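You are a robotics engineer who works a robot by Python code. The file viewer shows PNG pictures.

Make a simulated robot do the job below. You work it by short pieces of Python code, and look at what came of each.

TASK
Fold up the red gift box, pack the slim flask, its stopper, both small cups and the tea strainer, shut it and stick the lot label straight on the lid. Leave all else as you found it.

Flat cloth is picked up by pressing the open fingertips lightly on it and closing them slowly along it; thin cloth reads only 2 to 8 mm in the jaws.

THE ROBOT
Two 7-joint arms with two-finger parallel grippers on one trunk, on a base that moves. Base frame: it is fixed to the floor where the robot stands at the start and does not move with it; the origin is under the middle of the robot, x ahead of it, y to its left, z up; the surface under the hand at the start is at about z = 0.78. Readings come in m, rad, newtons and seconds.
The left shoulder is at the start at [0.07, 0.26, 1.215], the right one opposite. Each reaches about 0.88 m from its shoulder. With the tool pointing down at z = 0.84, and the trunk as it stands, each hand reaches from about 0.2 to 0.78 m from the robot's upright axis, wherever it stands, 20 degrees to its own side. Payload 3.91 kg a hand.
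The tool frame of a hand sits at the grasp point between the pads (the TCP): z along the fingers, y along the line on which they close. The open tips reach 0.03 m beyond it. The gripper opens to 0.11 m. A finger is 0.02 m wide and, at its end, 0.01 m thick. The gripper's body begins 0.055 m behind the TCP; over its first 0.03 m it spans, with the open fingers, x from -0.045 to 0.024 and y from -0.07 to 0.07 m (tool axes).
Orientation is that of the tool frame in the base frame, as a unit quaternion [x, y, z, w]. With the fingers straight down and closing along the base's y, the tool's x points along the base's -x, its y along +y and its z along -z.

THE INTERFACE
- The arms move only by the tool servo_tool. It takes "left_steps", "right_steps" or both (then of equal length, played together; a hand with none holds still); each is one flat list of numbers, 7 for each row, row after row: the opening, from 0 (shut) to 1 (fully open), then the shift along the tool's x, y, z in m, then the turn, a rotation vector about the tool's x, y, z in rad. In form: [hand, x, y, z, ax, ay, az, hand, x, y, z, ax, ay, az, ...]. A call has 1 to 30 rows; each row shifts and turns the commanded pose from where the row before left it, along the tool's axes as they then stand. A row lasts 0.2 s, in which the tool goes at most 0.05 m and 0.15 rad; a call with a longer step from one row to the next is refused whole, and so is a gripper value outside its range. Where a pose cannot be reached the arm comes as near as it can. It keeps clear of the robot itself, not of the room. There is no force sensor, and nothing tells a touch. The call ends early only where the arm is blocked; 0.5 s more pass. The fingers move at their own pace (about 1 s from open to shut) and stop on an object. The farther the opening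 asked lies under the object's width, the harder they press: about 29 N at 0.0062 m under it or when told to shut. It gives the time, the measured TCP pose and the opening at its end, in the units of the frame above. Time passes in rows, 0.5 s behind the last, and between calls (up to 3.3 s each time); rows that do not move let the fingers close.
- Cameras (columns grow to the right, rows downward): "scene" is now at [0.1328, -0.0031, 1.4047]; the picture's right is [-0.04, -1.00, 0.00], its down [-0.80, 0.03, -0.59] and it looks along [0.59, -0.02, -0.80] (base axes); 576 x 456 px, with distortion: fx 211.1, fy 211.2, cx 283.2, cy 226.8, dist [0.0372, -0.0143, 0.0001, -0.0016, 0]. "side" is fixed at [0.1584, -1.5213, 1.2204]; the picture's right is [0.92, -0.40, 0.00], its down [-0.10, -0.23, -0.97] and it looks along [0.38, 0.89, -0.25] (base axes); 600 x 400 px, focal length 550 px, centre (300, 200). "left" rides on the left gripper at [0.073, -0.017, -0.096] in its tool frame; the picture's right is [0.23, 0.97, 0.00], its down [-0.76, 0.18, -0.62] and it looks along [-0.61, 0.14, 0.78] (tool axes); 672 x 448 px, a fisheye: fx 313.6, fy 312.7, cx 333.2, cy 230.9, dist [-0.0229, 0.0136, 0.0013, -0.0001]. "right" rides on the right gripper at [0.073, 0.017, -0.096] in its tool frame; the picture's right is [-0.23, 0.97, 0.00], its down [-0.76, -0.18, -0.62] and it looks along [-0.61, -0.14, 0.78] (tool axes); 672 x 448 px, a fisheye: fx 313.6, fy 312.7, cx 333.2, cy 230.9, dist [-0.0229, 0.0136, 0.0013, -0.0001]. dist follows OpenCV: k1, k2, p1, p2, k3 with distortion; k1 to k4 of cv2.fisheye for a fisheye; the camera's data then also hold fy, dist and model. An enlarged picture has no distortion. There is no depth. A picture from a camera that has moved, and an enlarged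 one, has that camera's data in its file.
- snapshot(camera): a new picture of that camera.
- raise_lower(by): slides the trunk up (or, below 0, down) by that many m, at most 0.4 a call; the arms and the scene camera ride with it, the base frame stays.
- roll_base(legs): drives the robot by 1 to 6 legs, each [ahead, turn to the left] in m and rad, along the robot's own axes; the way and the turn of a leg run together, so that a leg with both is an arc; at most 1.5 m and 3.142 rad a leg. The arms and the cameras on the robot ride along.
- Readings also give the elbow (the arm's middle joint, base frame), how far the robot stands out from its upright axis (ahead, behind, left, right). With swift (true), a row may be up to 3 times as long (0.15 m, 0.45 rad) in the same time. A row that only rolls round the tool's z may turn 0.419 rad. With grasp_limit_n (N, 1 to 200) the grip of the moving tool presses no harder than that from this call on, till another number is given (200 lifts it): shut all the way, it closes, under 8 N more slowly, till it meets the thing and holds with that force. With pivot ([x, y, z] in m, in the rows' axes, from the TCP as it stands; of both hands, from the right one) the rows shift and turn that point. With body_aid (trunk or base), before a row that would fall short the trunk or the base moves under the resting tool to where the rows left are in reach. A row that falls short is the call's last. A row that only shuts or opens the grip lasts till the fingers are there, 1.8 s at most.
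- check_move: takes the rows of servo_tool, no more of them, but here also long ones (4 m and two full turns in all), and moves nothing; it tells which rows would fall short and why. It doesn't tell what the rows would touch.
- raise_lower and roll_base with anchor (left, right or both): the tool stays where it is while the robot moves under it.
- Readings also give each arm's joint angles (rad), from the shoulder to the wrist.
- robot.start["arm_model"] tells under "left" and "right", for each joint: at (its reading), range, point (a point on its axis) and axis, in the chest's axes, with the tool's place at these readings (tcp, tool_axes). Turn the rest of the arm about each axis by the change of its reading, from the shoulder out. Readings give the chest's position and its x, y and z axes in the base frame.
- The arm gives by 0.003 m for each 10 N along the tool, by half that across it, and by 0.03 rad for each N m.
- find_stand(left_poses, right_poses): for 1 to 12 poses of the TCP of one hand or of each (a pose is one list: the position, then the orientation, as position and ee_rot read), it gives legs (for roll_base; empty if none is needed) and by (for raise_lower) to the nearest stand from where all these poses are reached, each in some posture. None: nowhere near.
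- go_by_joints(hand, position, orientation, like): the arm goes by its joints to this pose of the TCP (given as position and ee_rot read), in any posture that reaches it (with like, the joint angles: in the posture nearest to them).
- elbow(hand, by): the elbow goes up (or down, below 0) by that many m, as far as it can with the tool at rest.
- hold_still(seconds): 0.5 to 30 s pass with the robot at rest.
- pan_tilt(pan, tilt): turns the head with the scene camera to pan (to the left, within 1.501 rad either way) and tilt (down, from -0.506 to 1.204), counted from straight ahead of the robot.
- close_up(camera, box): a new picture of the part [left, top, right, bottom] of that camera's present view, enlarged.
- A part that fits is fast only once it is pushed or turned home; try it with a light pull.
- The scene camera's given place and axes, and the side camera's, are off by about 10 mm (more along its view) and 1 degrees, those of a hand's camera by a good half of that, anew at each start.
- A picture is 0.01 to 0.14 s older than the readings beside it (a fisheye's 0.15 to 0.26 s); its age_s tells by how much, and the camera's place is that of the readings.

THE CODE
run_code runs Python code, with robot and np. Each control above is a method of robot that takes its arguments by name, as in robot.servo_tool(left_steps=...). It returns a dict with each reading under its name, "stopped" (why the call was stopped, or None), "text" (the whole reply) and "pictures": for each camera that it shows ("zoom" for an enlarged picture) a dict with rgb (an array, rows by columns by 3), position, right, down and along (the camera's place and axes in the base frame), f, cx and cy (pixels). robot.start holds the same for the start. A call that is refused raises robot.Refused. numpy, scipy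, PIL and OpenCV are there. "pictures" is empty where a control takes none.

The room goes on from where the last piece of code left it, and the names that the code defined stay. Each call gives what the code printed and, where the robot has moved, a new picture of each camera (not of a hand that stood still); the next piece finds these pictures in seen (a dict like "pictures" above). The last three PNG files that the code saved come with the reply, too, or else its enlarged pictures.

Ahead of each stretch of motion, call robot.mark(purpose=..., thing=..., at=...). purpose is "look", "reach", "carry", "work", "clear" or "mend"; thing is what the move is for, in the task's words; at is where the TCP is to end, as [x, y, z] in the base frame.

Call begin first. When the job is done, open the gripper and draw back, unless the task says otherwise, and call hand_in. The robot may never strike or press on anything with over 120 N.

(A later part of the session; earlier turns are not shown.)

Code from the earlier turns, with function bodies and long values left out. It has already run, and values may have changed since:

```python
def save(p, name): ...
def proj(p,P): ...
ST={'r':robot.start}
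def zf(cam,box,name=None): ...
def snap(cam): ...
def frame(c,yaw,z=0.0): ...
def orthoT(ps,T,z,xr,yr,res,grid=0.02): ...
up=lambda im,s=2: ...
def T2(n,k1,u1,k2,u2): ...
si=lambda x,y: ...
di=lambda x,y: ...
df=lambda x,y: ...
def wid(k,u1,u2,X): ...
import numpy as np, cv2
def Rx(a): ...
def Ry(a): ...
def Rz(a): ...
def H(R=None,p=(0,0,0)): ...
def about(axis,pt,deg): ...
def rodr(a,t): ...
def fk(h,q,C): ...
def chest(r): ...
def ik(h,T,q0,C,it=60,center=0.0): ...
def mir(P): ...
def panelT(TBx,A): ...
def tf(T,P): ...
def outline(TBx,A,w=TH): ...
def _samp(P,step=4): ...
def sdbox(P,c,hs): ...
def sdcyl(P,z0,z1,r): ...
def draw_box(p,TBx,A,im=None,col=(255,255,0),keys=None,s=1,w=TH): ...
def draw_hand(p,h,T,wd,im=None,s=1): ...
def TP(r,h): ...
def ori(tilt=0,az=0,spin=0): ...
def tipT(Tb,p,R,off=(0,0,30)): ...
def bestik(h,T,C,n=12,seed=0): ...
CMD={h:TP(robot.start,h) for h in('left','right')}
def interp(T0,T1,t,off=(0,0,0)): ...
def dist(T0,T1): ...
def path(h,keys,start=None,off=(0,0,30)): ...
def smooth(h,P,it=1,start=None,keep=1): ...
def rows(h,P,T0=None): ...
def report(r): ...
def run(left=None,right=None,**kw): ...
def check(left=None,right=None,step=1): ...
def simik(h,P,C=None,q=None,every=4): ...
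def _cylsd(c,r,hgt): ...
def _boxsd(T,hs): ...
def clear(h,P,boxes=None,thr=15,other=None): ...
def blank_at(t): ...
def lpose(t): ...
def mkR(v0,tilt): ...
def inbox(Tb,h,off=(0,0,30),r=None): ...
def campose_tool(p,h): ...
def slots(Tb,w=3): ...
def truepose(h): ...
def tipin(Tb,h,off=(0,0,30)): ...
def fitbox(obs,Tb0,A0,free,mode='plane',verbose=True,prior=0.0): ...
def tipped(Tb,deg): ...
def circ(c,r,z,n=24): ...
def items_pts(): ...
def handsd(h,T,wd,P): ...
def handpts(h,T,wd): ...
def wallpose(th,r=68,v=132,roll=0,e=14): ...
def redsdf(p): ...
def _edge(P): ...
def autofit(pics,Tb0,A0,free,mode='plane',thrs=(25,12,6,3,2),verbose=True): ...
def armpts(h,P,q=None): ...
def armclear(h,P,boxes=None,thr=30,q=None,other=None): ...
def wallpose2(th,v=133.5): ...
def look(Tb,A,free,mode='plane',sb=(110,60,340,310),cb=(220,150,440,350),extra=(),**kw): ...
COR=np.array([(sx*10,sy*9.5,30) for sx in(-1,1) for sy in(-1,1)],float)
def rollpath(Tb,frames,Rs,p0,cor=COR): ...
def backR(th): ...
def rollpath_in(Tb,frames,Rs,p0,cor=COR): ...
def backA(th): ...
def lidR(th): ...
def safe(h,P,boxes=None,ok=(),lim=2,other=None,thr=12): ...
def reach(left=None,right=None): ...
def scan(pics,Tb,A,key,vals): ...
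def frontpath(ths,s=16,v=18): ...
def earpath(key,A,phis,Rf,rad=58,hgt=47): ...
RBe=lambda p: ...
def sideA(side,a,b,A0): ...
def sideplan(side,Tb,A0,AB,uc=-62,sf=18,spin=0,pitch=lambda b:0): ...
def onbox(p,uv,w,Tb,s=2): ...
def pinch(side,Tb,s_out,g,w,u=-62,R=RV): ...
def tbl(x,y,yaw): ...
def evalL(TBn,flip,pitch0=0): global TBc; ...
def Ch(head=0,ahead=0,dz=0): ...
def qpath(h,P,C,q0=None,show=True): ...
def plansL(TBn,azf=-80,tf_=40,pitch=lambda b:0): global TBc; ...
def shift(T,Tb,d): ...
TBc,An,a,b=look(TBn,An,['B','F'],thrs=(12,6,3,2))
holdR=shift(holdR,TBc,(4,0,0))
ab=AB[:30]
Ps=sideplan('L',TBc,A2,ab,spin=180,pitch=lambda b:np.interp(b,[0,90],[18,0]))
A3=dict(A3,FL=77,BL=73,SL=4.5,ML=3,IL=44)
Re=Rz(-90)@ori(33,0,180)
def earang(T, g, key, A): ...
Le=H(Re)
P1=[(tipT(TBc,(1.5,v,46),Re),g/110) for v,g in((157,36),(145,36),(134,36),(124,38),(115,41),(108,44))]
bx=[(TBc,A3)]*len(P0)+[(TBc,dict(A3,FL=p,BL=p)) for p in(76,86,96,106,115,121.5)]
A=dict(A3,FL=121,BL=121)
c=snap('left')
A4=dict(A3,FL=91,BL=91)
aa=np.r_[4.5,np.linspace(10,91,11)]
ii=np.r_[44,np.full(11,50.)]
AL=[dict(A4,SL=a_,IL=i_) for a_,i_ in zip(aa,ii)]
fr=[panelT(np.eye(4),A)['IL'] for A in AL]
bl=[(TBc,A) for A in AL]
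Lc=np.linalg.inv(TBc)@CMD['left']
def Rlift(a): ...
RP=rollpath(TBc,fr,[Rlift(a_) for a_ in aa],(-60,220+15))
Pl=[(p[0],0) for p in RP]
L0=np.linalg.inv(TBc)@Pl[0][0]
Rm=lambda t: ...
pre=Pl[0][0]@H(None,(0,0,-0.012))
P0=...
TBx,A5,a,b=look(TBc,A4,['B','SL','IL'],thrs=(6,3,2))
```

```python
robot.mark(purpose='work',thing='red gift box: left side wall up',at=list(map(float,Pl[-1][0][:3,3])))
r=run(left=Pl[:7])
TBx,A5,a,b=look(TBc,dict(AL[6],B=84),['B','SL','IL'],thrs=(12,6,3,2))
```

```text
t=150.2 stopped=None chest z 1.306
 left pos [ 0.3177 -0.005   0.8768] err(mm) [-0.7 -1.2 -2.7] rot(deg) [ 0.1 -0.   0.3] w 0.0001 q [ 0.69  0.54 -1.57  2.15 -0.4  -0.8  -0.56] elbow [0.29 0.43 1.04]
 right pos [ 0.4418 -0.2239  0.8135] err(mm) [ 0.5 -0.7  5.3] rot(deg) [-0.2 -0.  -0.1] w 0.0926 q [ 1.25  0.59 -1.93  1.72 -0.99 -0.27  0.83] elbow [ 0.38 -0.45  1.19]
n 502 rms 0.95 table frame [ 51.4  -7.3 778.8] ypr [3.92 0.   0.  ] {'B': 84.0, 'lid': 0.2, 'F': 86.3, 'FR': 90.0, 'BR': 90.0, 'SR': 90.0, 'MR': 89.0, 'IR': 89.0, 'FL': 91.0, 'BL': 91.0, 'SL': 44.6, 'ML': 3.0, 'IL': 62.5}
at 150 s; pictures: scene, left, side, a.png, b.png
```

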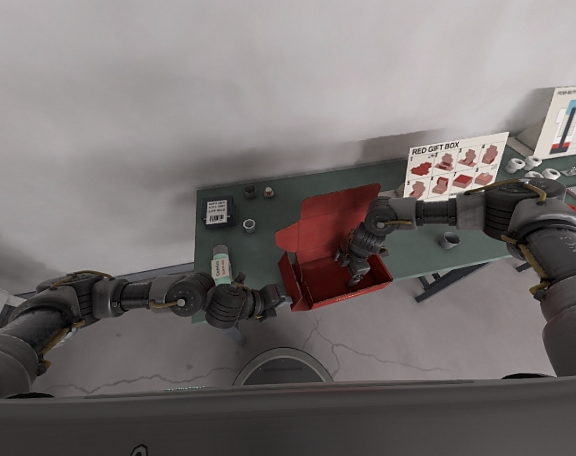

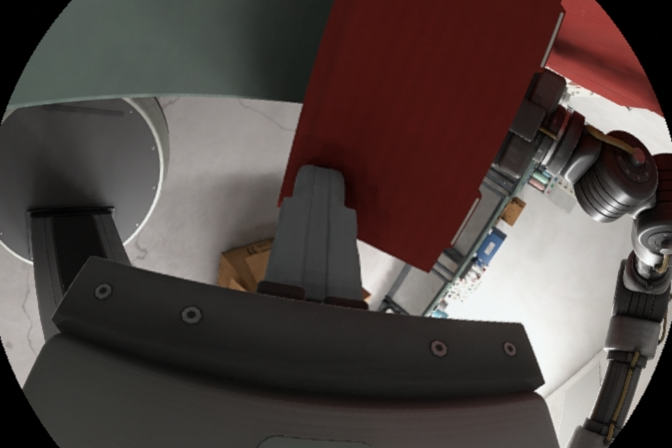

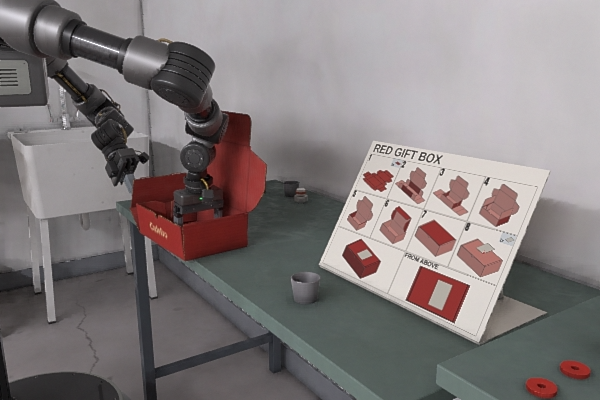

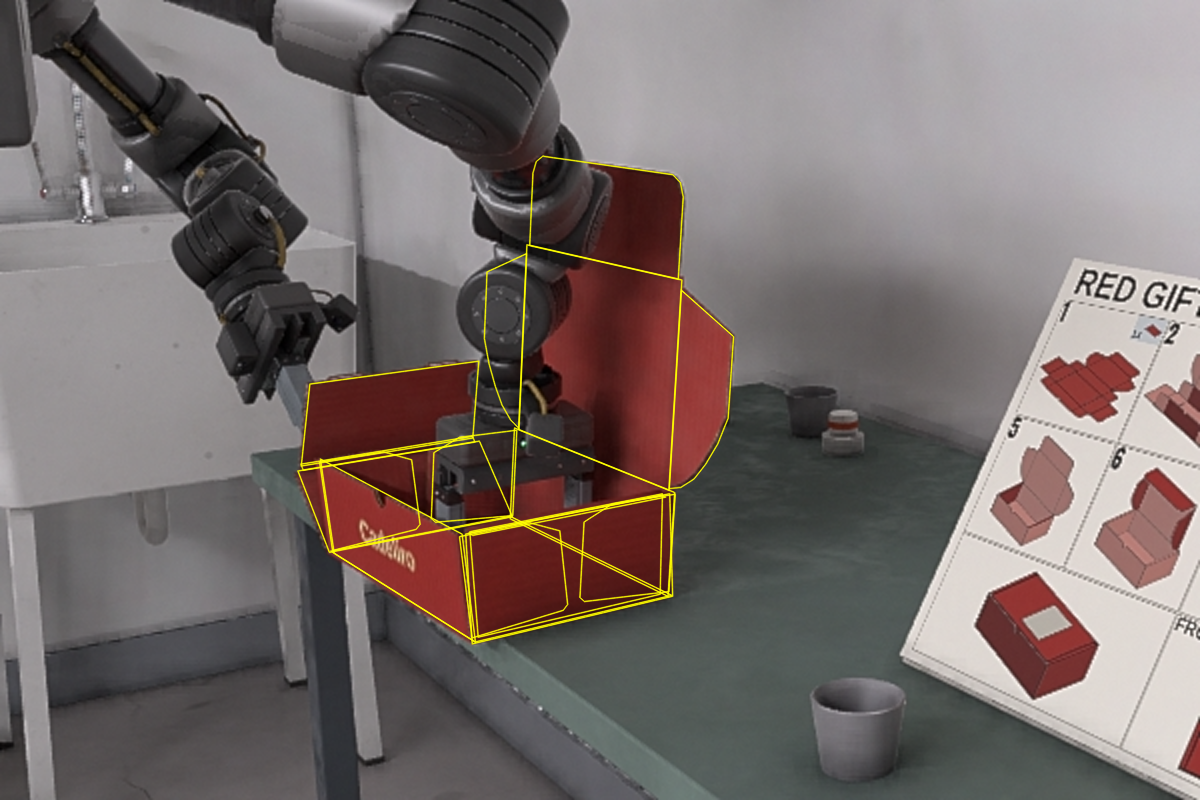

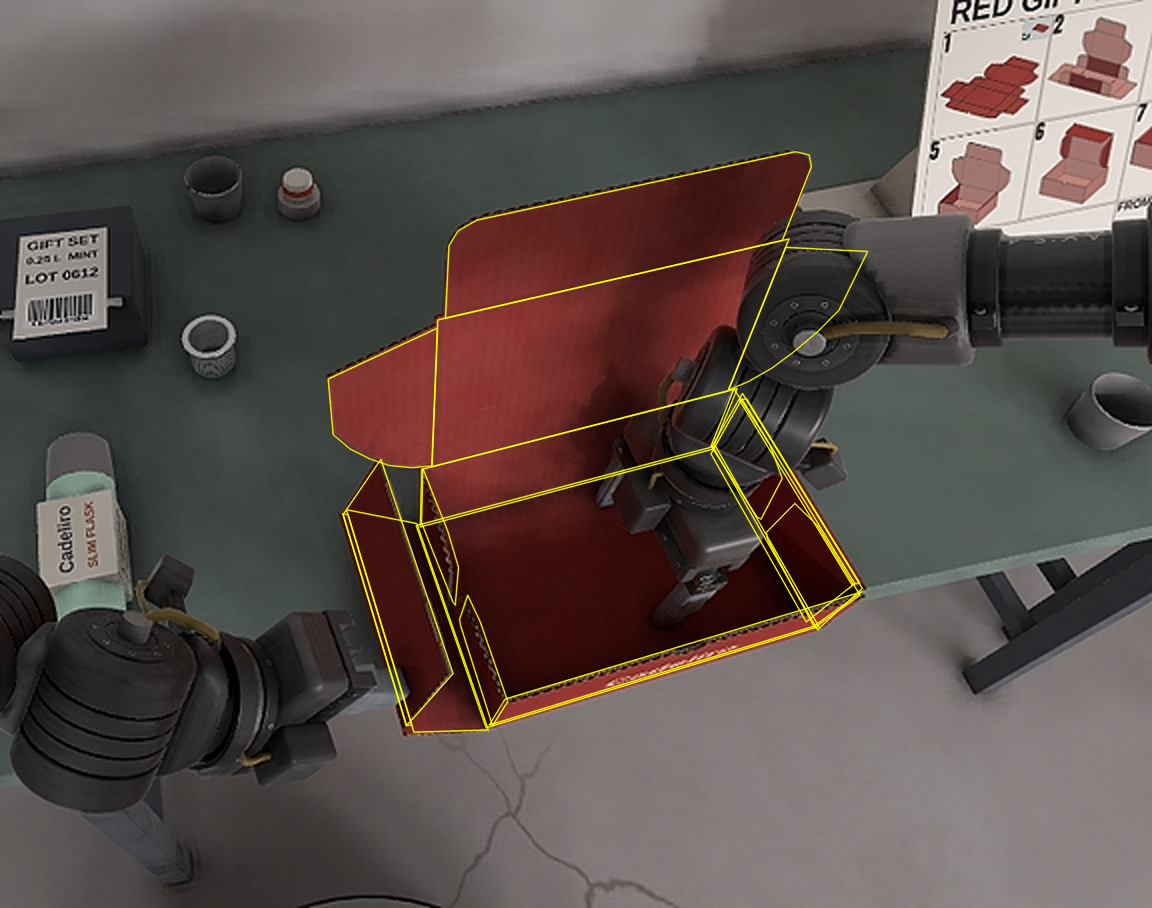

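```python
A5=dict(A5,B=84)
Tn=truepose('left'); Fm=panelT(TBc,A5)['IL']; print('corners in IL',np.round(tf(np.linalg.inv(Fm)@Tn,COR/1e3)*1e3,1))
Tcmd=CMD['left']; pc=tf(np.linalg.inv(Fm)@Tcmd,[0,0,.03])*1e3; print(pc)
aa2=np.linspace(47,92,7); AL2=[dict(A5,SL=a_,IL=62.5) for a_ in aa2]
fr2=[panelT(np.eye(4),A)['IL'] for A in AL2]
def Rl2(a): return Rz(np.interp(a,[47,70],[4.8,0]))@ori(np.interp(a,[47,92],[45.5,31]),-90,180)
RP=rollpath(TBc,fr2,[Rl2(a_) for a_ in aa2],(pc[0],pc[1]-1)); print(np.round([p[1][:2] for p in RP]).T)
Pl2=[(p[0],0) for p in RP]; print(dist(CMD['left'],Pl2[0][0]))
clear('left',Pl2,[(TBc,A) for A in AL2],15,other=[(holdR,0.85)]); print(np.round([tf(np.linalg.inv(TBc)@p[0],[0,0,.03])*1e3 for p in Pl2]))
```

```text
corners in IL [[-70.7 227.5  -5.7]
 [-69.5 244.8   2.1]
 [-50.7 226.9  -7.4]
 [-49.6 244.1   0.5]]
[-58.893  236.5334  -2.5315]
[[-68. -68. -68. -68. -68. -68. -68.]
 [245. 245. 245. 245. 245. 226. 226.]]
(np.float64(0.0026195637908964097), np.float64(0.0006582760465202533))
left gaps: {'f-/SL': (8.7, 6), 'f+/ML': (13.7, 4), 'f-/ML': (3.8, 5), 'f+/IL': (-0.5, 4), 'f-/IL': (-0.4, 5), 'f-/FL': (10.1, 6)}
[[-59. 192.  82.]
 [-59. 180.  88.]
 [-59. 167.  93.]
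 [-58. 154.  96.]
 [-58. 141.  97.]
 [-58. 129.  97.]
 [-58. 117.  97.]]
at 150 s; pictures: none, as the robot has not moved
```

```python
aa2=np.linspace(47,91,7); AL2=[dict(A5,SL=a_,IL=62.5) for a_ in aa2]; fr2=[panelT(np.eye(4),A)['IL'] for A in AL2]
RP=rollpath(TBc,fr2,[Rl2(a_) for a_ in aa2],(pc[0],pc[1]-1)); Pl2=[(p[0],0) for p in RP][1:]
reach(Pl2)
robot.mark(purpose='work',thing='red gift box: left side wall up',at=list(map(float,Pl2[-1][0][:3,3])))
r=run(left=Pl2+[Pl2[-1]]*6)
TBx,A6,a,b=look(TBc,dict(AL2[-1],B=84),['B','SL','IL'],thrs=(12,6,3,2))
```

```text
6 rows: every row is in reach
t=152.7 stopped=None chest z 1.306
 left pos [ 0.3394 -0.0809  0.9005] err(mm) [-0.6  0.2 -1. ] rot(deg) [-0.4 -0.   0.3] w 0.0001 q [ 1.04  0.14 -1.63  1.98 -1.03 -0.74  0.17] elbow [0.39 0.28 1.11]
 right pos [ 0.4418 -0.224   0.8135] err(mm) [ 0.5 -0.8  5.3] rot(deg) [-0.  -0.   0.1] w 0.0926 q [ 1.25  0.59 -1.93  1.72 -0.99 -0.27  0.83] elbow [ 0.38 -0.45  1.19]
n 441 rms 0.95 table frame [ 51.6  -5.8 778.8] ypr [3.49 0.   0.  ] {'B': 84.0, 'lid': 0.2, 'F': 86.3, 'FR': 90.0, 'BR': 90.0, 'SR': 90.0, 'MR': 89.0, 'IR': 89.0, 'FL': 91.0, 'BL': 91.0, 'SL': 86.4, 'ML': 3.0, 'IL': 68.9}
at 153 s; pictures: scene, left, side, a.png, b.png
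```

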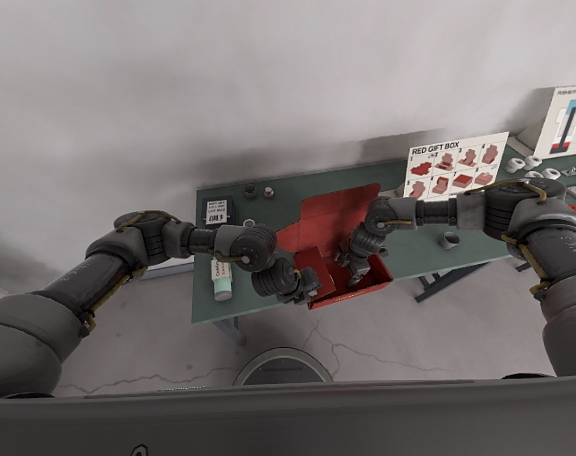

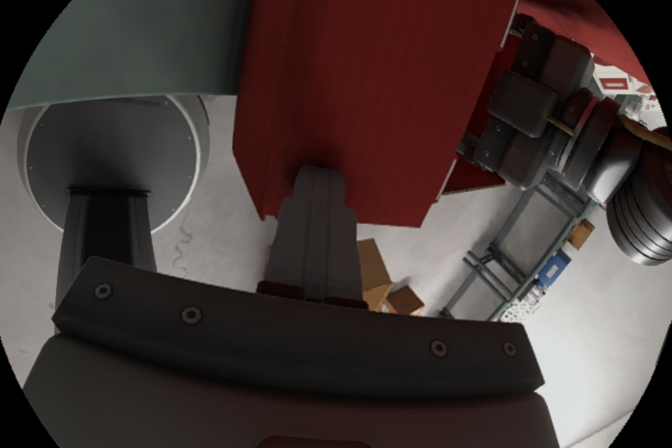

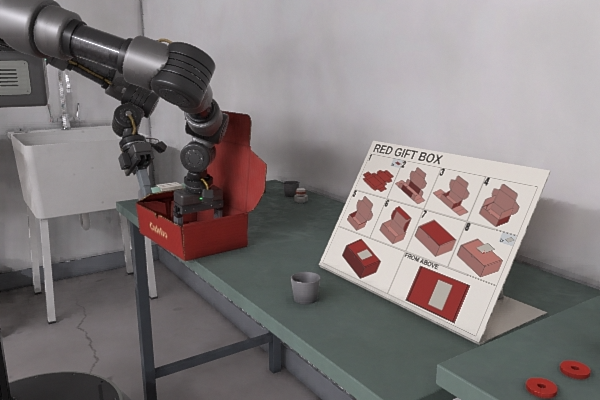

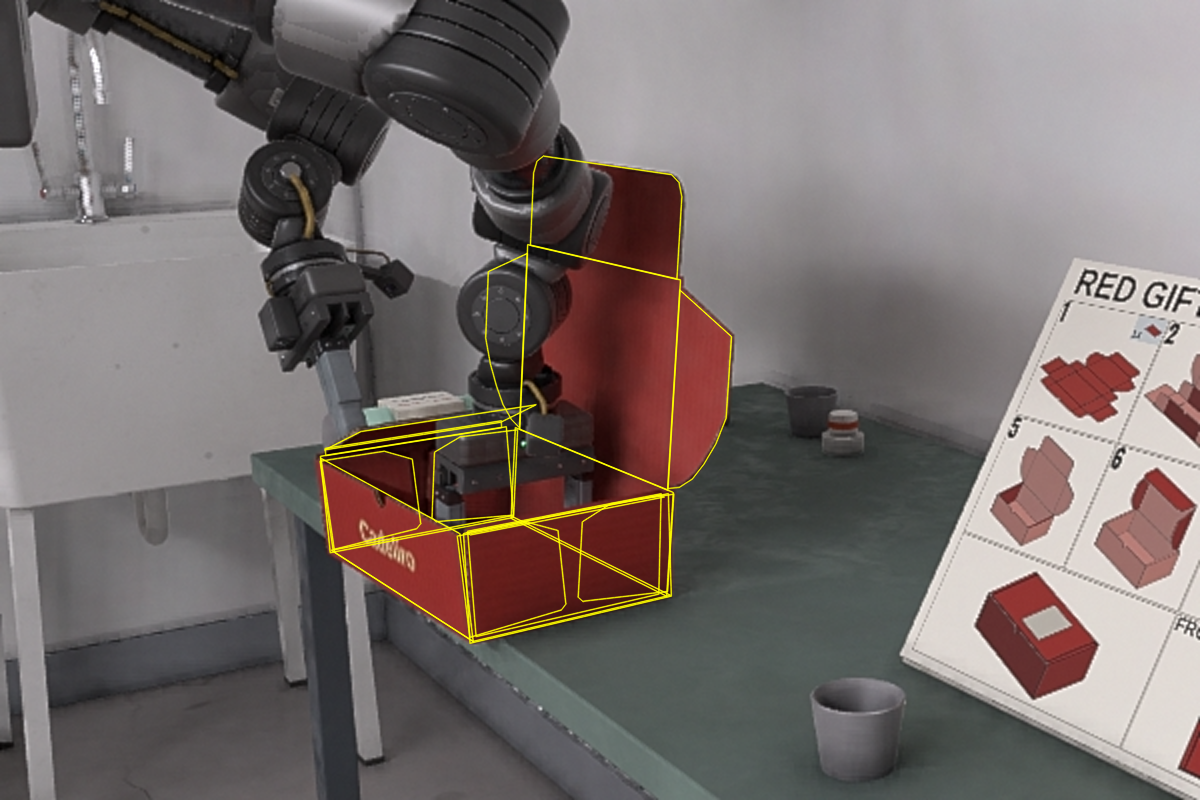

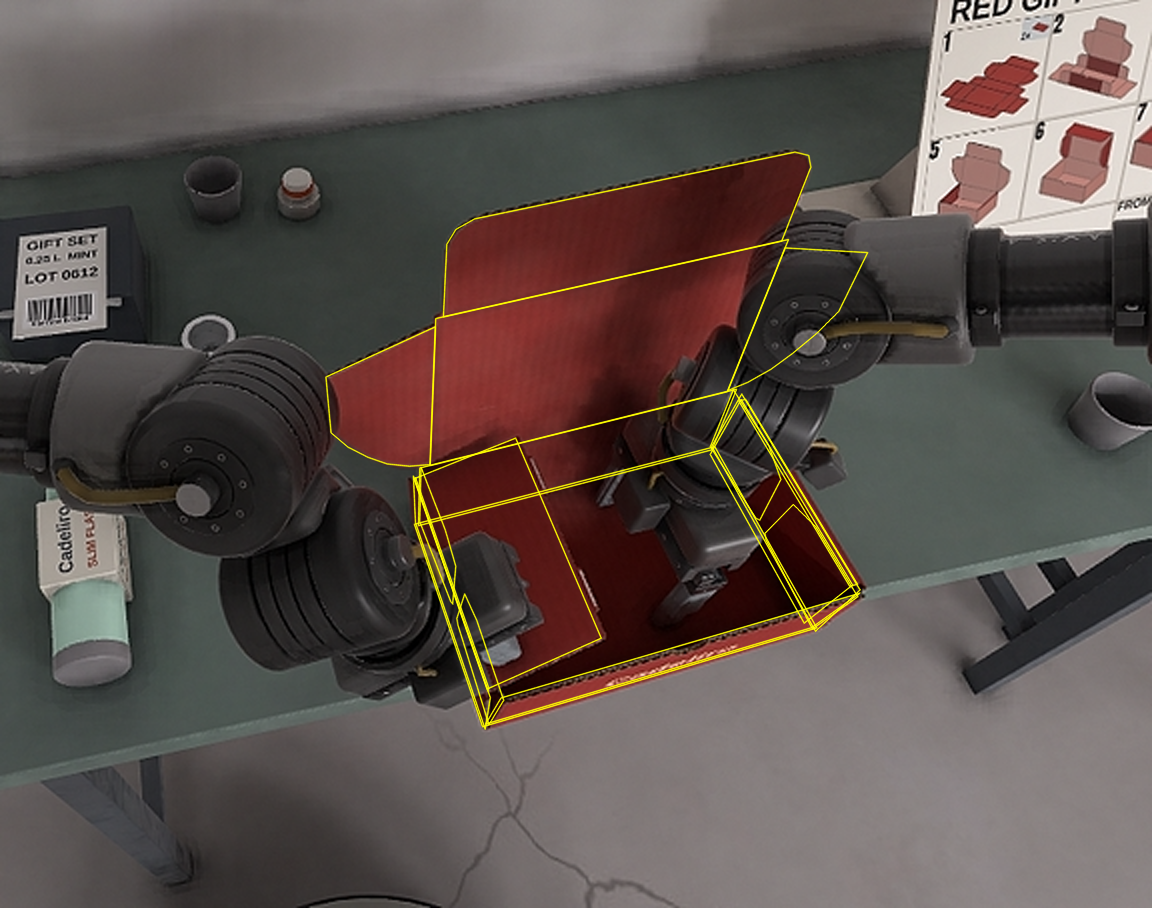

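```python
def fingers(P,Tb=None):
    Tb=TBc if Tb is None else Tb
    for T,g in P:
        L=np.linalg.inv(Tb)@T; w=g*0.055; a_=tf(L,[[0,w,.03],[0,w+.01,.03],[0,-w,.03],[0,-w-.01,.03]])*1e3
        print('g %.0f tilt %.0f u %.0f | +pad'%(g*110,np.degrees(np.arccos(-L[2,2])),a_[0,0]),np.round(a_[0,1:]),'+back',np.round(a_[1,1:]),'| -pad',np.round(a_[2,1:]),'-back',np.round(a_[3,1:]))
fingers([(CMD['left'],0)]); print(ab[19:]); fingers(Ps[19:])
```

```text
g 0 tilt 31 u -58 | +pad [118.  97.] +back [110. 102.] | -pad [118.  97.] -back [127.  92.]
[(90, np.float64(153.0)), (90, np.float64(162.0)), (90, np.float64(171.0)), (90, np.float64(180.0)), (90, np.float64(188.0)), (90, np.float64(196.0)), (90, np.float64(204.0)), (90, np.float64(212.0)), (90, np.float64(220.0)), (90, np.float64(228.0)), (90, np.float64(236.0))]
g 74 tilt 17 u -60 | +pad [ 84. 114.] +back [ 75. 117.] | -pad [155.  92.] -back [165.  89.]
g 74 tilt 15 u -60 | +pad [ 80. 106.] +back [ 70. 108.] | -pad [152.  87.] -back [161.  84.]
g 66 tilt 12 u -60 | +pad [77. 97.] +back [68. 99.] | -pad [142.  83.] -back [151.  81.]
g 66 tilt 10 u -60 | +pad [76. 88.] +back [66. 90.] | -pad [142.  77.] -back [151.  75.]
g 65 tilt 8 u -60 | +pad [76. 81.] +back [66. 82.] | -pad [141.  71.] -back [150.  70.]
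g 63 tilt 6 u -60 | +pad [77. 73.] +back [67. 74.] | -pad [140.  66.] -back [150.  65.]
g 60 tilt 5 u -60 | +pad [79. 66.] +back [69. 66.] | -pad [139.  61.] -back [149.  60.]
g 56 tilt 3 u -60 | +pad [82. 59.] +back [72. 59.] | -pad [138.  56.] -back [148.  55.]
g 51 tilt 1 u -60 | +pad [86. 52.] +back [76. 52.] | -pad [137.  51.] -back [147.  51.]
g 46 tilt 0 u -60 | +pad [91. 46.] +back [81. 46.] | -pad [137.  46.] -back [147.  46.]
g 41 tilt 0 u -60 | +pad [97. 41.] +back [87. 41.] | -pad [137.  41.] -back [147.  41.]
at 153 s; pictures: none, as the robot has not moved
```

```python
def byinner(v,w,g,tilt,u=-60): return (tipT(TBc,(u,v,w),ori(tilt,-90,180),(0,g/2,30)),g/110)
Pt=[byinner(98,107,23,27,-58),byinner(80,111,45,20,-59),byinner(79,106,62,12),byinner(77,97,72,12),byinner(76,88,70,10)]
fingers(Pt); clear('left',Pt,None,15,other=[(holdR,0.85)]); reach(Pt+Ps[23:])
robot.mark(purpose='work',thing='red gift box: roll the left inner wall over',at=list(map(float,pinch('L',TBc,134,9,9,R=ori(0,0,180))[0][:3,3])))
r=run(left=Pt[:4])
TBx,A6,a,b=look(TBc,dict(A6,SL=87,ML=20,IL=65),['SL','IL'],mode='none',thrs=(12,6,3,2))
```

```text
g 23 tilt 27 u -58 | +pad [ 98. 107.] +back [ 89. 112.] | -pad [118.  97.] -back [127.  92.]
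g 45 tilt 20 u -59 | +pad [ 80. 111.] +back [ 71. 114.] | -pad [122.  96.] -back [132.  92.]
g 62 tilt 12 u -60 | +pad [ 79. 106.] +back [ 69. 108.] | -pad [140.  93.] -back [149.  91.]
g 72 tilt 12 u -60 | +pad [77. 97.] +back [67. 99.] | -pad [147.  82.] -back [157.  80.]
g 70 tilt 10 u -60 | +pad [76. 88.] +back [66. 90.] | -pad [145.  76.] -back [155.  74.]
left gaps: {}
12 rows: every row is in reach
t=154.0 stopped=None chest z 1.305
 left pos [ 0.3412 -0.0978  0.8968] err(mm) [-0.9 -1.2 -0.9] rot(deg) [-0.2  0.2  0.1] w 0.0718 q [ 1.27 -0.16 -1.78  1.75 -1.27 -0.43  0.52] elbow [0.42 0.17 1.19]
 right pos [ 0.4418 -0.224   0.8135] err(mm) [ 0.5 -0.8  5.3] rot(deg) [-0.  -0.   0.1] w 0.0926 q [ 1.25  0.59 -1.93  1.72 -0.99 -0.27  0.83] elbow [ 0.38 -0.45  1.19]
n 347 rms 0.95 table frame [ 51.9  -6.5 778.8] ypr [3.73 0.   0.  ] {'B': 84.0, 'lid': 0.2, 'F': 86.3, 'FR': 90.0, 'BR': 90.0, 'SR': 90.0, 'MR': 89.0, 'IR': 89.0, 'FL': 91.0, 'BL': 91.0, 'SL': 106.9, 'ML': 20.0, 'IL': 19.1}
at 154 s; pictures: scene, left, side, a.png, b.png
```

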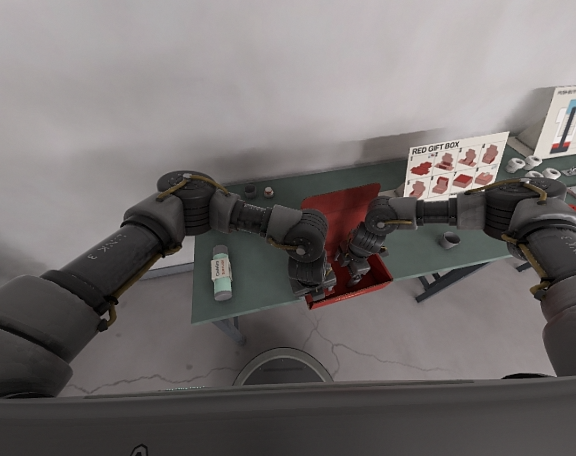

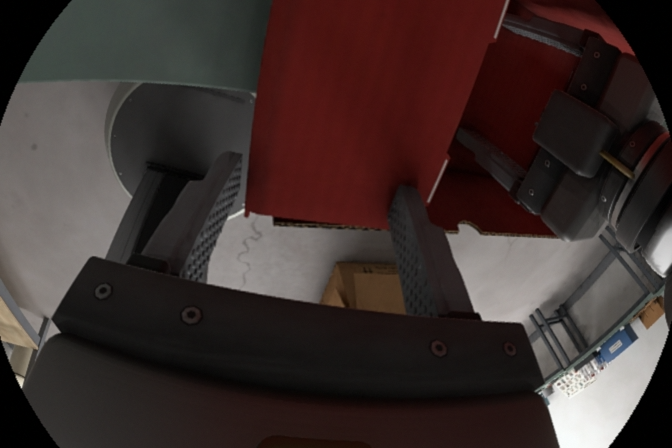

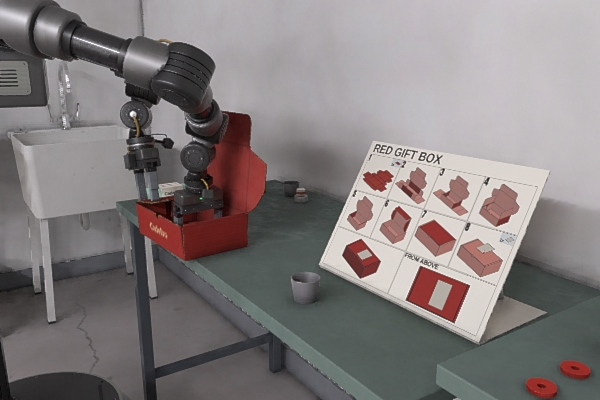

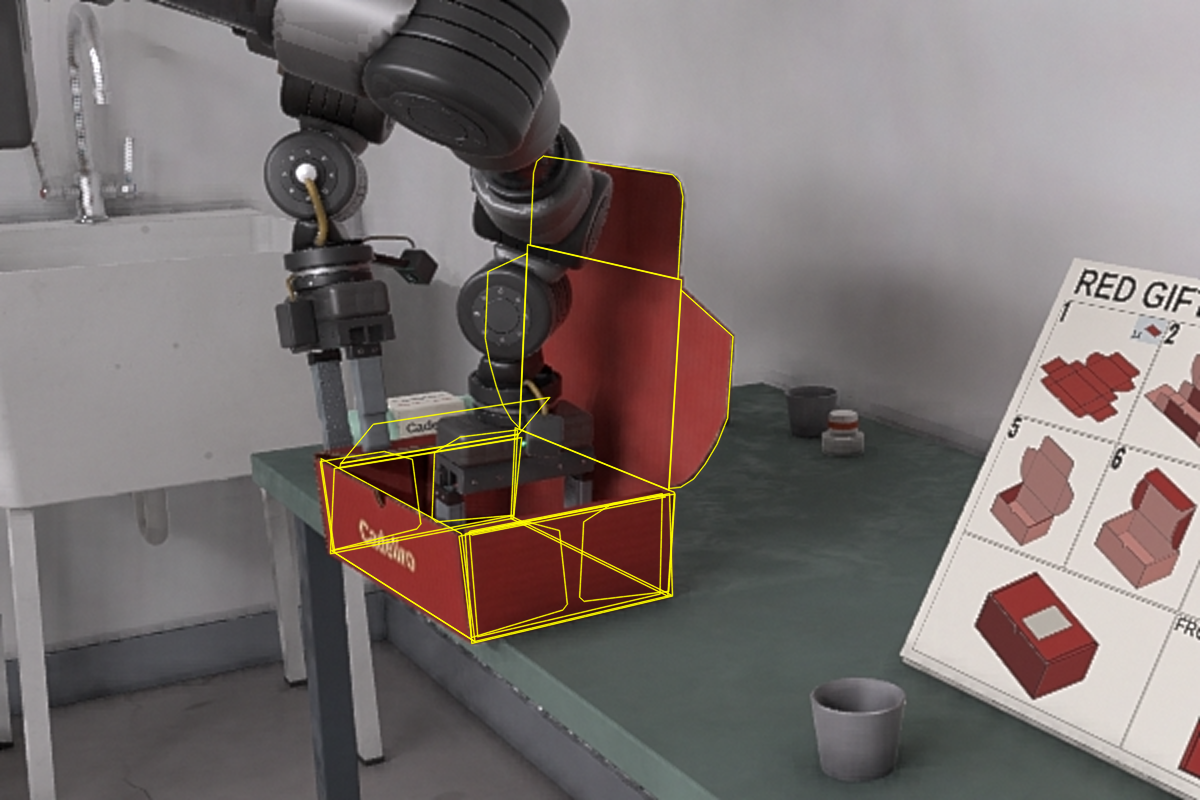

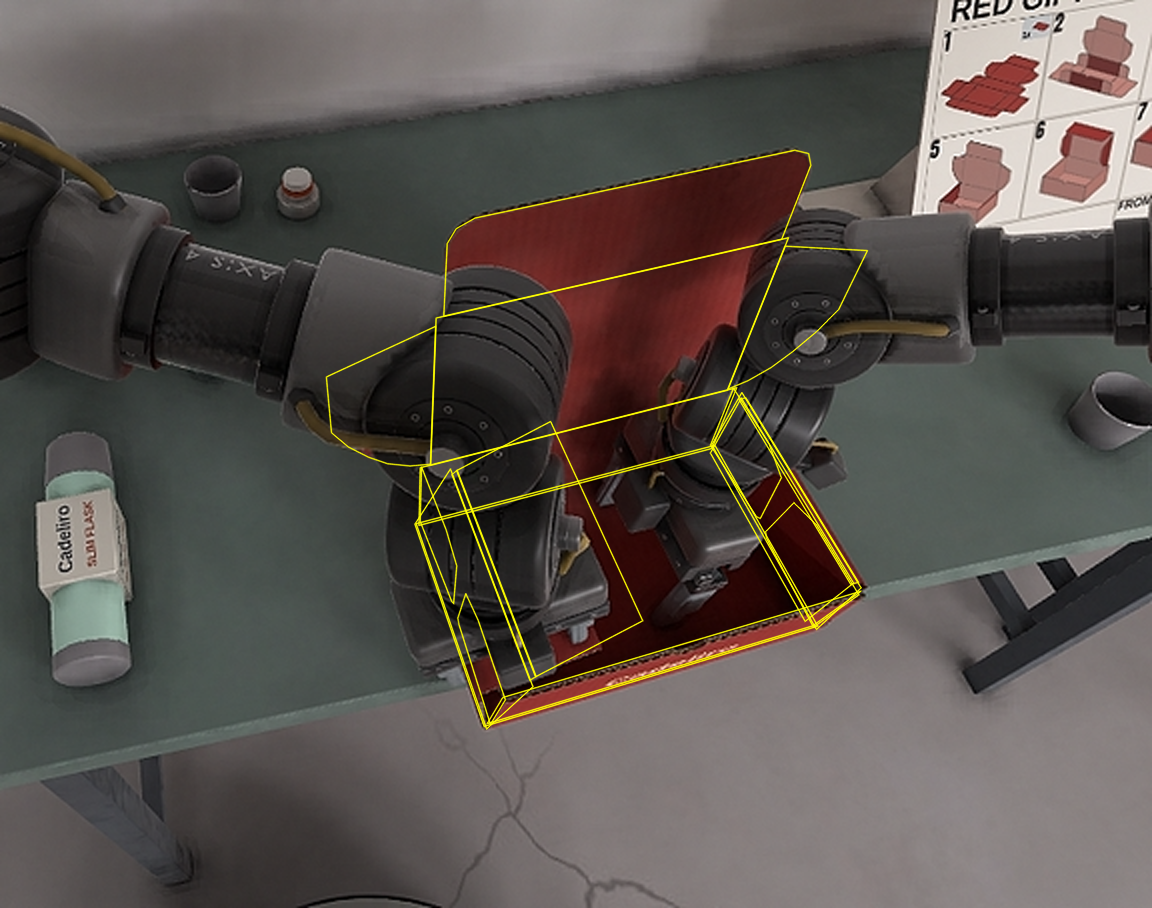

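```python
c=snap('left')
A6=dict(A6,SL=82,ML=15,IL=76)
save(draw_box(c,TBc,A6,s=2,keys=['SL','ML','IL','F']),'a.png')
Q=tf(truepose('left'),[[.01,0.036,.03],[.01,0.046,.03],[.01,-0.036,.03],[.01,-0.046,.03]]); print(proj(c,Q)*2)
Fm=panelT(TBc,A6)['IL']; print(np.round(tf(np.linalg.inv(Fm),Q)*1e3,1))
```

```text
[[798.4363 367.2451]
 [837.522  376.5072]
 [486.2816 306.012 ]
 [444.073  299.4547]]
[[-51.2 287.7   1.7]
 [-51.2 297.6   0.8]
 [-51.2 216.    8.2]
 [-51.2 206.    9.1]]
at 154 s; pictures: a.png
```

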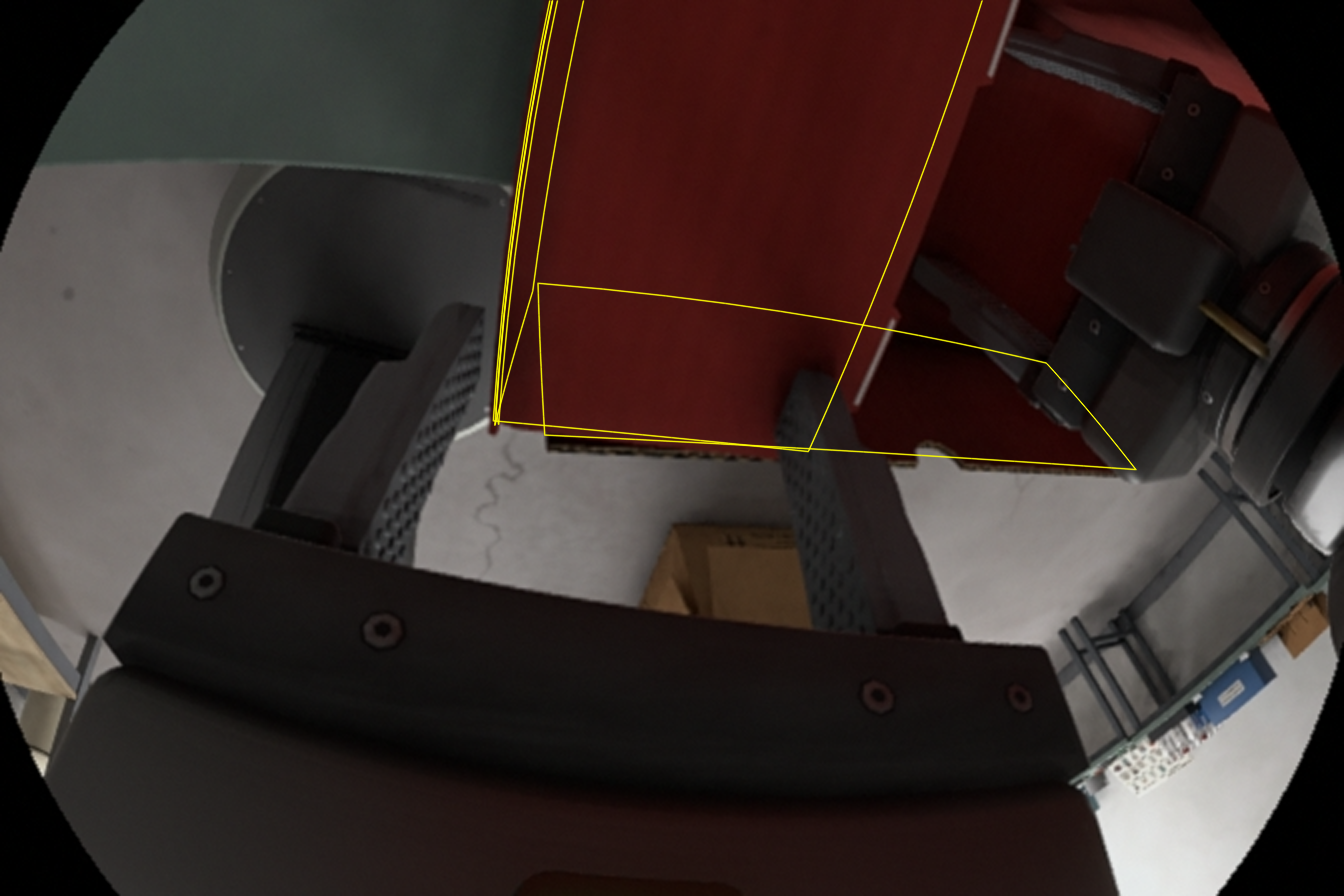

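```python
RVL=ori(0,0,180)
P=[byinner(76,88,71,10),byinner(76,81,67,8)]+Ps[24:]+[byinner(99,31,37.5,0),byinner(100.5,20,35,0),byinner(102,10,33,0)]
fingers(P); safe('left',P,(TBc,dict(A6,SL=90,ML=89,IL=89)),ok=('SL','ML','IL','FL'),other=[(holdR,0.85)]); armclear('left',P,(TBc,A6),other=armpts('right',[(holdR,0.85)])); reach(P)
r=run(left=P)
print(tipin(TBc,'left'))
```

```text
g 71 tilt 10 u -60 | +pad [76. 88.] +back [66. 90.] | -pad [146.  76.] -back [156.  74.]
g 67 tilt 8 u -60 | +pad [76. 81.] +back [66. 82.] | -pad [142.  72.] -back [152.  70.]
g 63 tilt 6 u -60 | +pad [77. 73.] +back [67. 74.] | -pad [140.  66.] -back [150.  65.]
g 60 tilt 5 u -60 | +pad [79. 66.] +back [69. 66.] | -pad [139.  61.] -back [149.  60.]
g 56 tilt 3 u -60 | +pad [82. 59.] +back [72. 59.] | -pad [138.  56.] -back [148.  55.]
g 51 tilt 1 u -60 | +pad [86. 52.] +back [76. 52.] | -pad [137.  51.] -back [147.  51.]
g 46 tilt 0 u -60 | +pad [91. 46.] +back [81. 46.] | -pad [137.  46.] -back [147.  46.]
g 41 tilt 0 u -60 | +pad [97. 41.] +back [87. 41.] | -pad [137.  41.] -back [147.  41.]
g 38 tilt 0 u -60 | +pad [99. 31.] +back [89. 31.] | -pad [136.  31.] -back [147.  31.]
g 35 tilt 0 u -60 | +pad [101.  20.] +back [91. 20.] | -pad [136.  20.] -back [146.  20.]
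g 33 tilt 0 u -60 | +pad [102.  10.] +back [92. 10.] | -pad [135.  10.] -back [145.  10.]
left gaps: {'f-/SL': (-0.5, 10), 'f-/FL': (3.0, 10), 'f-/ML': (-0.5, 10), 'f-/IL': (5.5, 10), 'f+/F': (10.4, 10), 'f+/table': (10.1, 10), 'f-/table': (11.5, 10), 'f+/floor': (6.5, 10), 'f-/floor': (6.7, 10), 'f-/F': (11.3, 10), 'body/F': (11.4, 10), 'body/SL': (11.0, 10), 'body/ML': (10.9, 10), 'body/IL': (10.9, 10)}
left arm gaps {} max ik err 0.0000 q end [ 1.2  -0.32 -1.98  1.39 -1.22 -0.29  0.4 ] q range [ 1.2  -0.32 -1.98  1.39 -1.28 -0.4   0.4 ] [ 1.28 -0.19 -1.81  1.7  -1.22 -0.25  0.52]
11 rows: every row is in reach
t=156.7 stopped=None chest z 1.304
 left pos [ 0.3415 -0.098   0.8195] err(mm) [-0.5 -1.4  0.7] rot(deg) [-0.4  0.1  0.1] w 0.0337 q [ 1.19 -0.31 -1.96  1.4  -1.24 -0.31  0.4 ] elbow [0.39 0.12 1.16]
 right pos [ 0.4419 -0.224   0.8135] err(mm) [ 0.6 -0.8  5.3] rot(deg) [-0.  -0.   0.1] w 0.0928 q [ 1.25  0.59 -1.93  1.72 -0.99 -0.27  0.83] elbow [ 0.38 -0.45  1.19]
[-61.716  118.3438  10.5656]
at 157 s; pictures: scene, left, side
```

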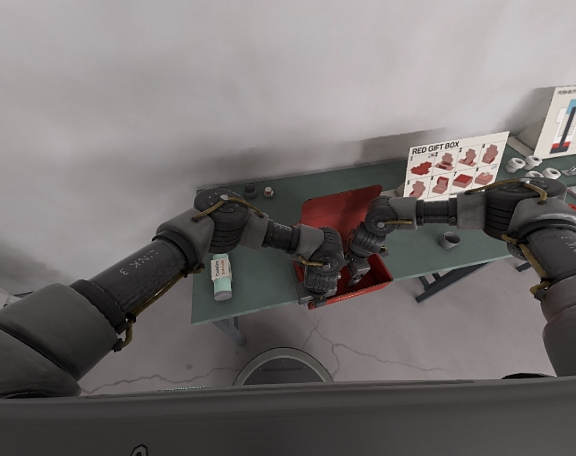

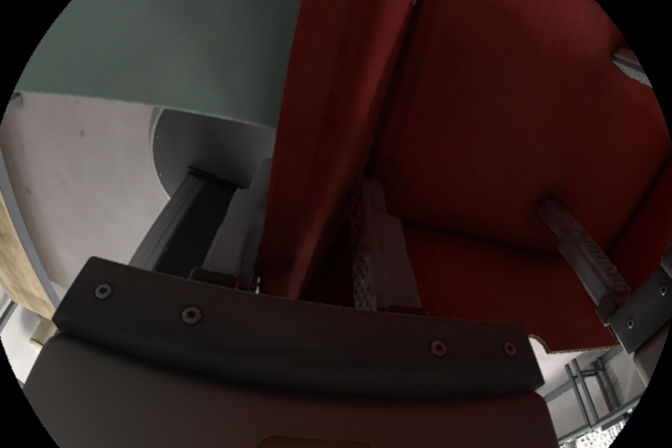

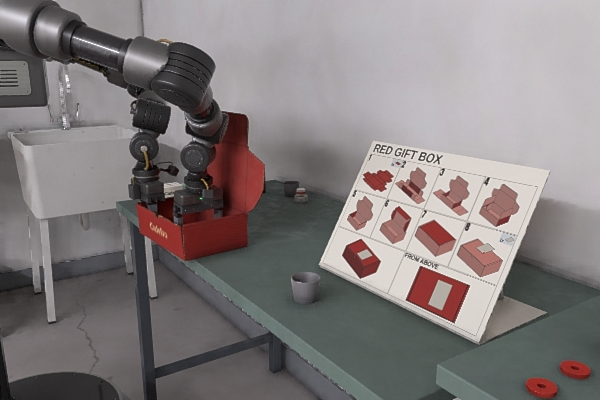

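```python
robot.mark(purpose='work',thing='red gift box: left inner wall tabs',at=list(map(float,pinch('L',TBc,134,6,9,u=-60,R=RVL)[0][:3,3])))
P=[pinch('L',TBc,134.5,g,9,u=-60,R=RVL) for g in (27,21,16,12)]+[pinch('L',TBc,134,g,9,u=-60,R=RVL) for g in (9,6,6,6,6)]
r=run(left=P); print(tipin(TBc,'left'))
c=snap('left'); save(np.clip(up(c['rgb'],2).astype(float)*2.5,0,255).astype(np.uint8),'z.png')
```

```text
t=158.7 stopped=None chest z 1.307
 left pos [ 0.3376 -0.0882  0.8209] err(mm) [-1.4 -3.7  3.1] rot(deg) [-0.6  0.   0.1] w 0.0098 q [ 1.2  -0.28 -1.98  1.44 -1.22 -0.32  0.42] elbow [0.4  0.12 1.17]
 right pos [ 0.4418 -0.2242  0.8135] err(mm) [ 0.5 -1.   5.3] rot(deg) [-0.  -0.   0.1] w 0.0928 q [ 1.25  0.58 -1.93  1.71 -0.99 -0.27  0.82] elbow [ 0.38 -0.44  1.19]
[-61.2716 128.1911  11.2366]
at 159 s; pictures: scene, left, side, z.png
```

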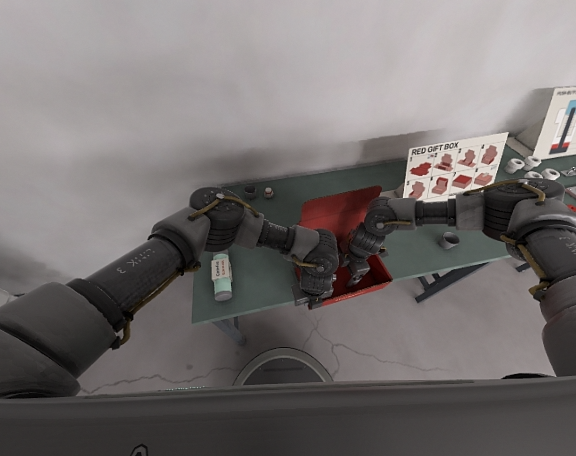

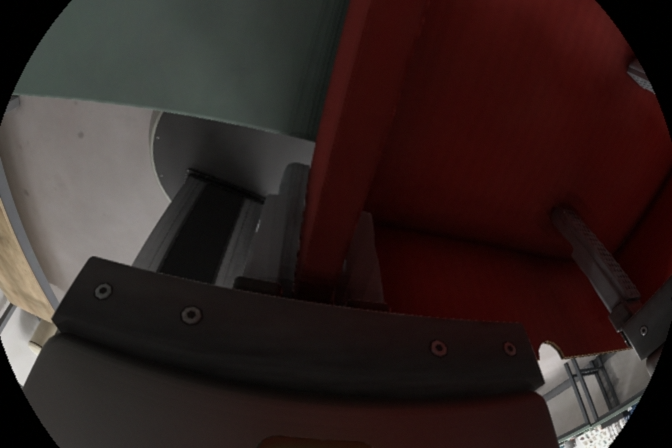

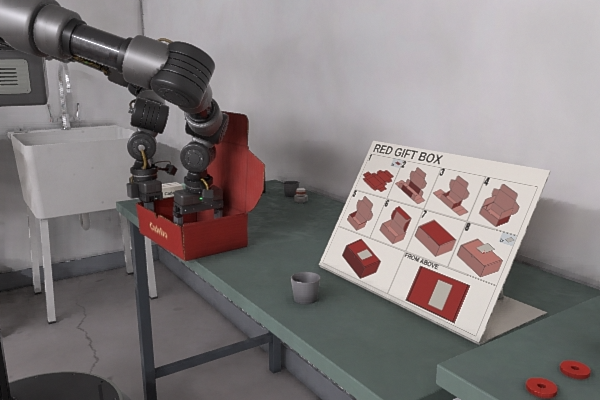

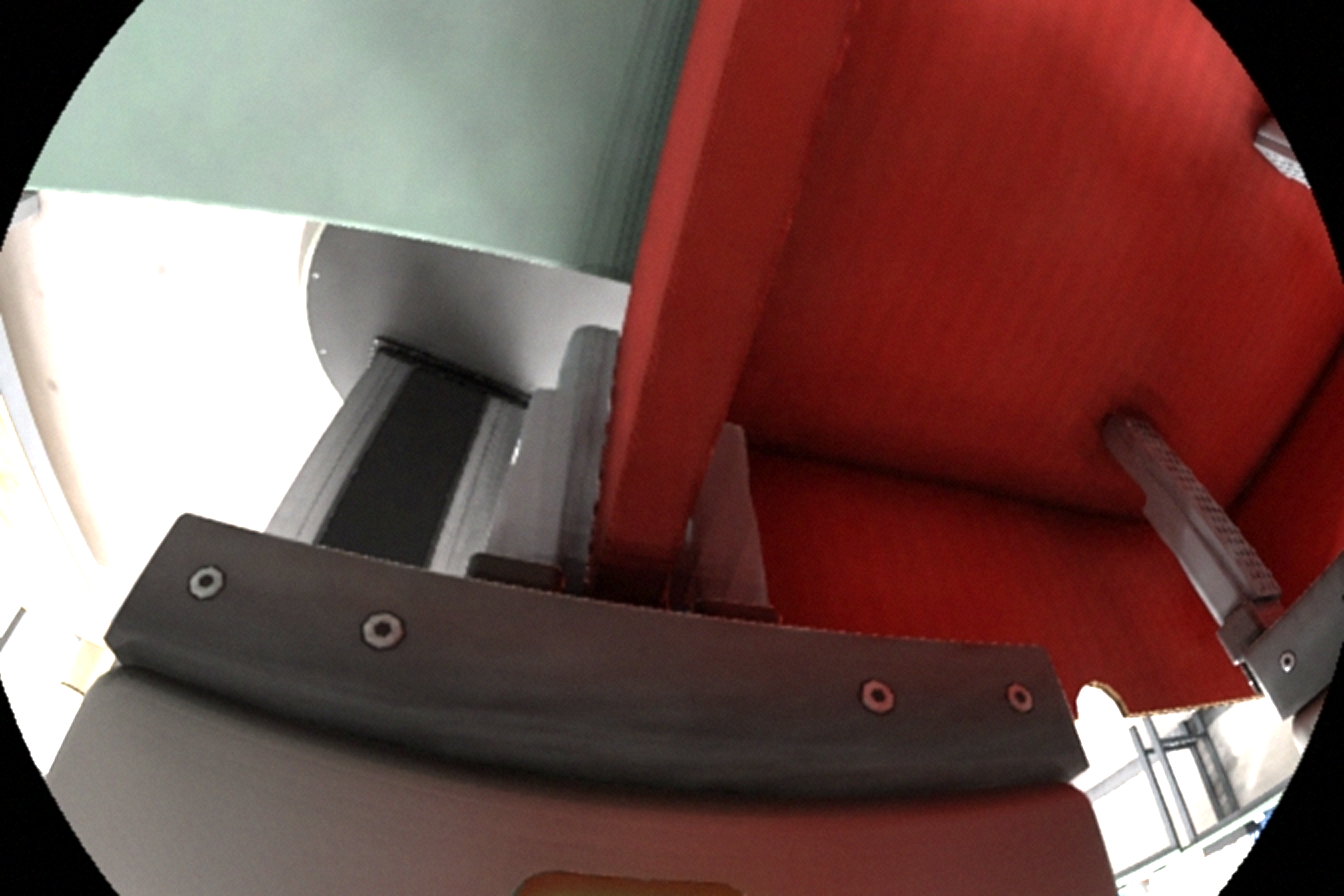

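```python
An=dict(An,B=84.5,FL=90,BL=90,SL=90,ML=90,IL=90,MR=90,IR=90)
zz=zf('side',(130,185,215,235)); save(np.clip(draw_box(zz,TBc,An,s=2,keys=[]).astype(float)*1.8,0,255).astype(np.uint8),'z.png')
save(np.clip(draw_box(zz,TBc,An,s=2,keys=['ML','IL']).astype(float)*1.8,0,255).astype(np.uint8),'z2.png')
c=snap('left'); save(np.clip(draw_box(c,TBc,An,s=2,keys=['ML','IL','floor']).astype(float)*2.5,0,255).astype(np.uint8),'z3.png')
```

```text
at 159 s; pictures: z.png, z2.png, z3.png
```

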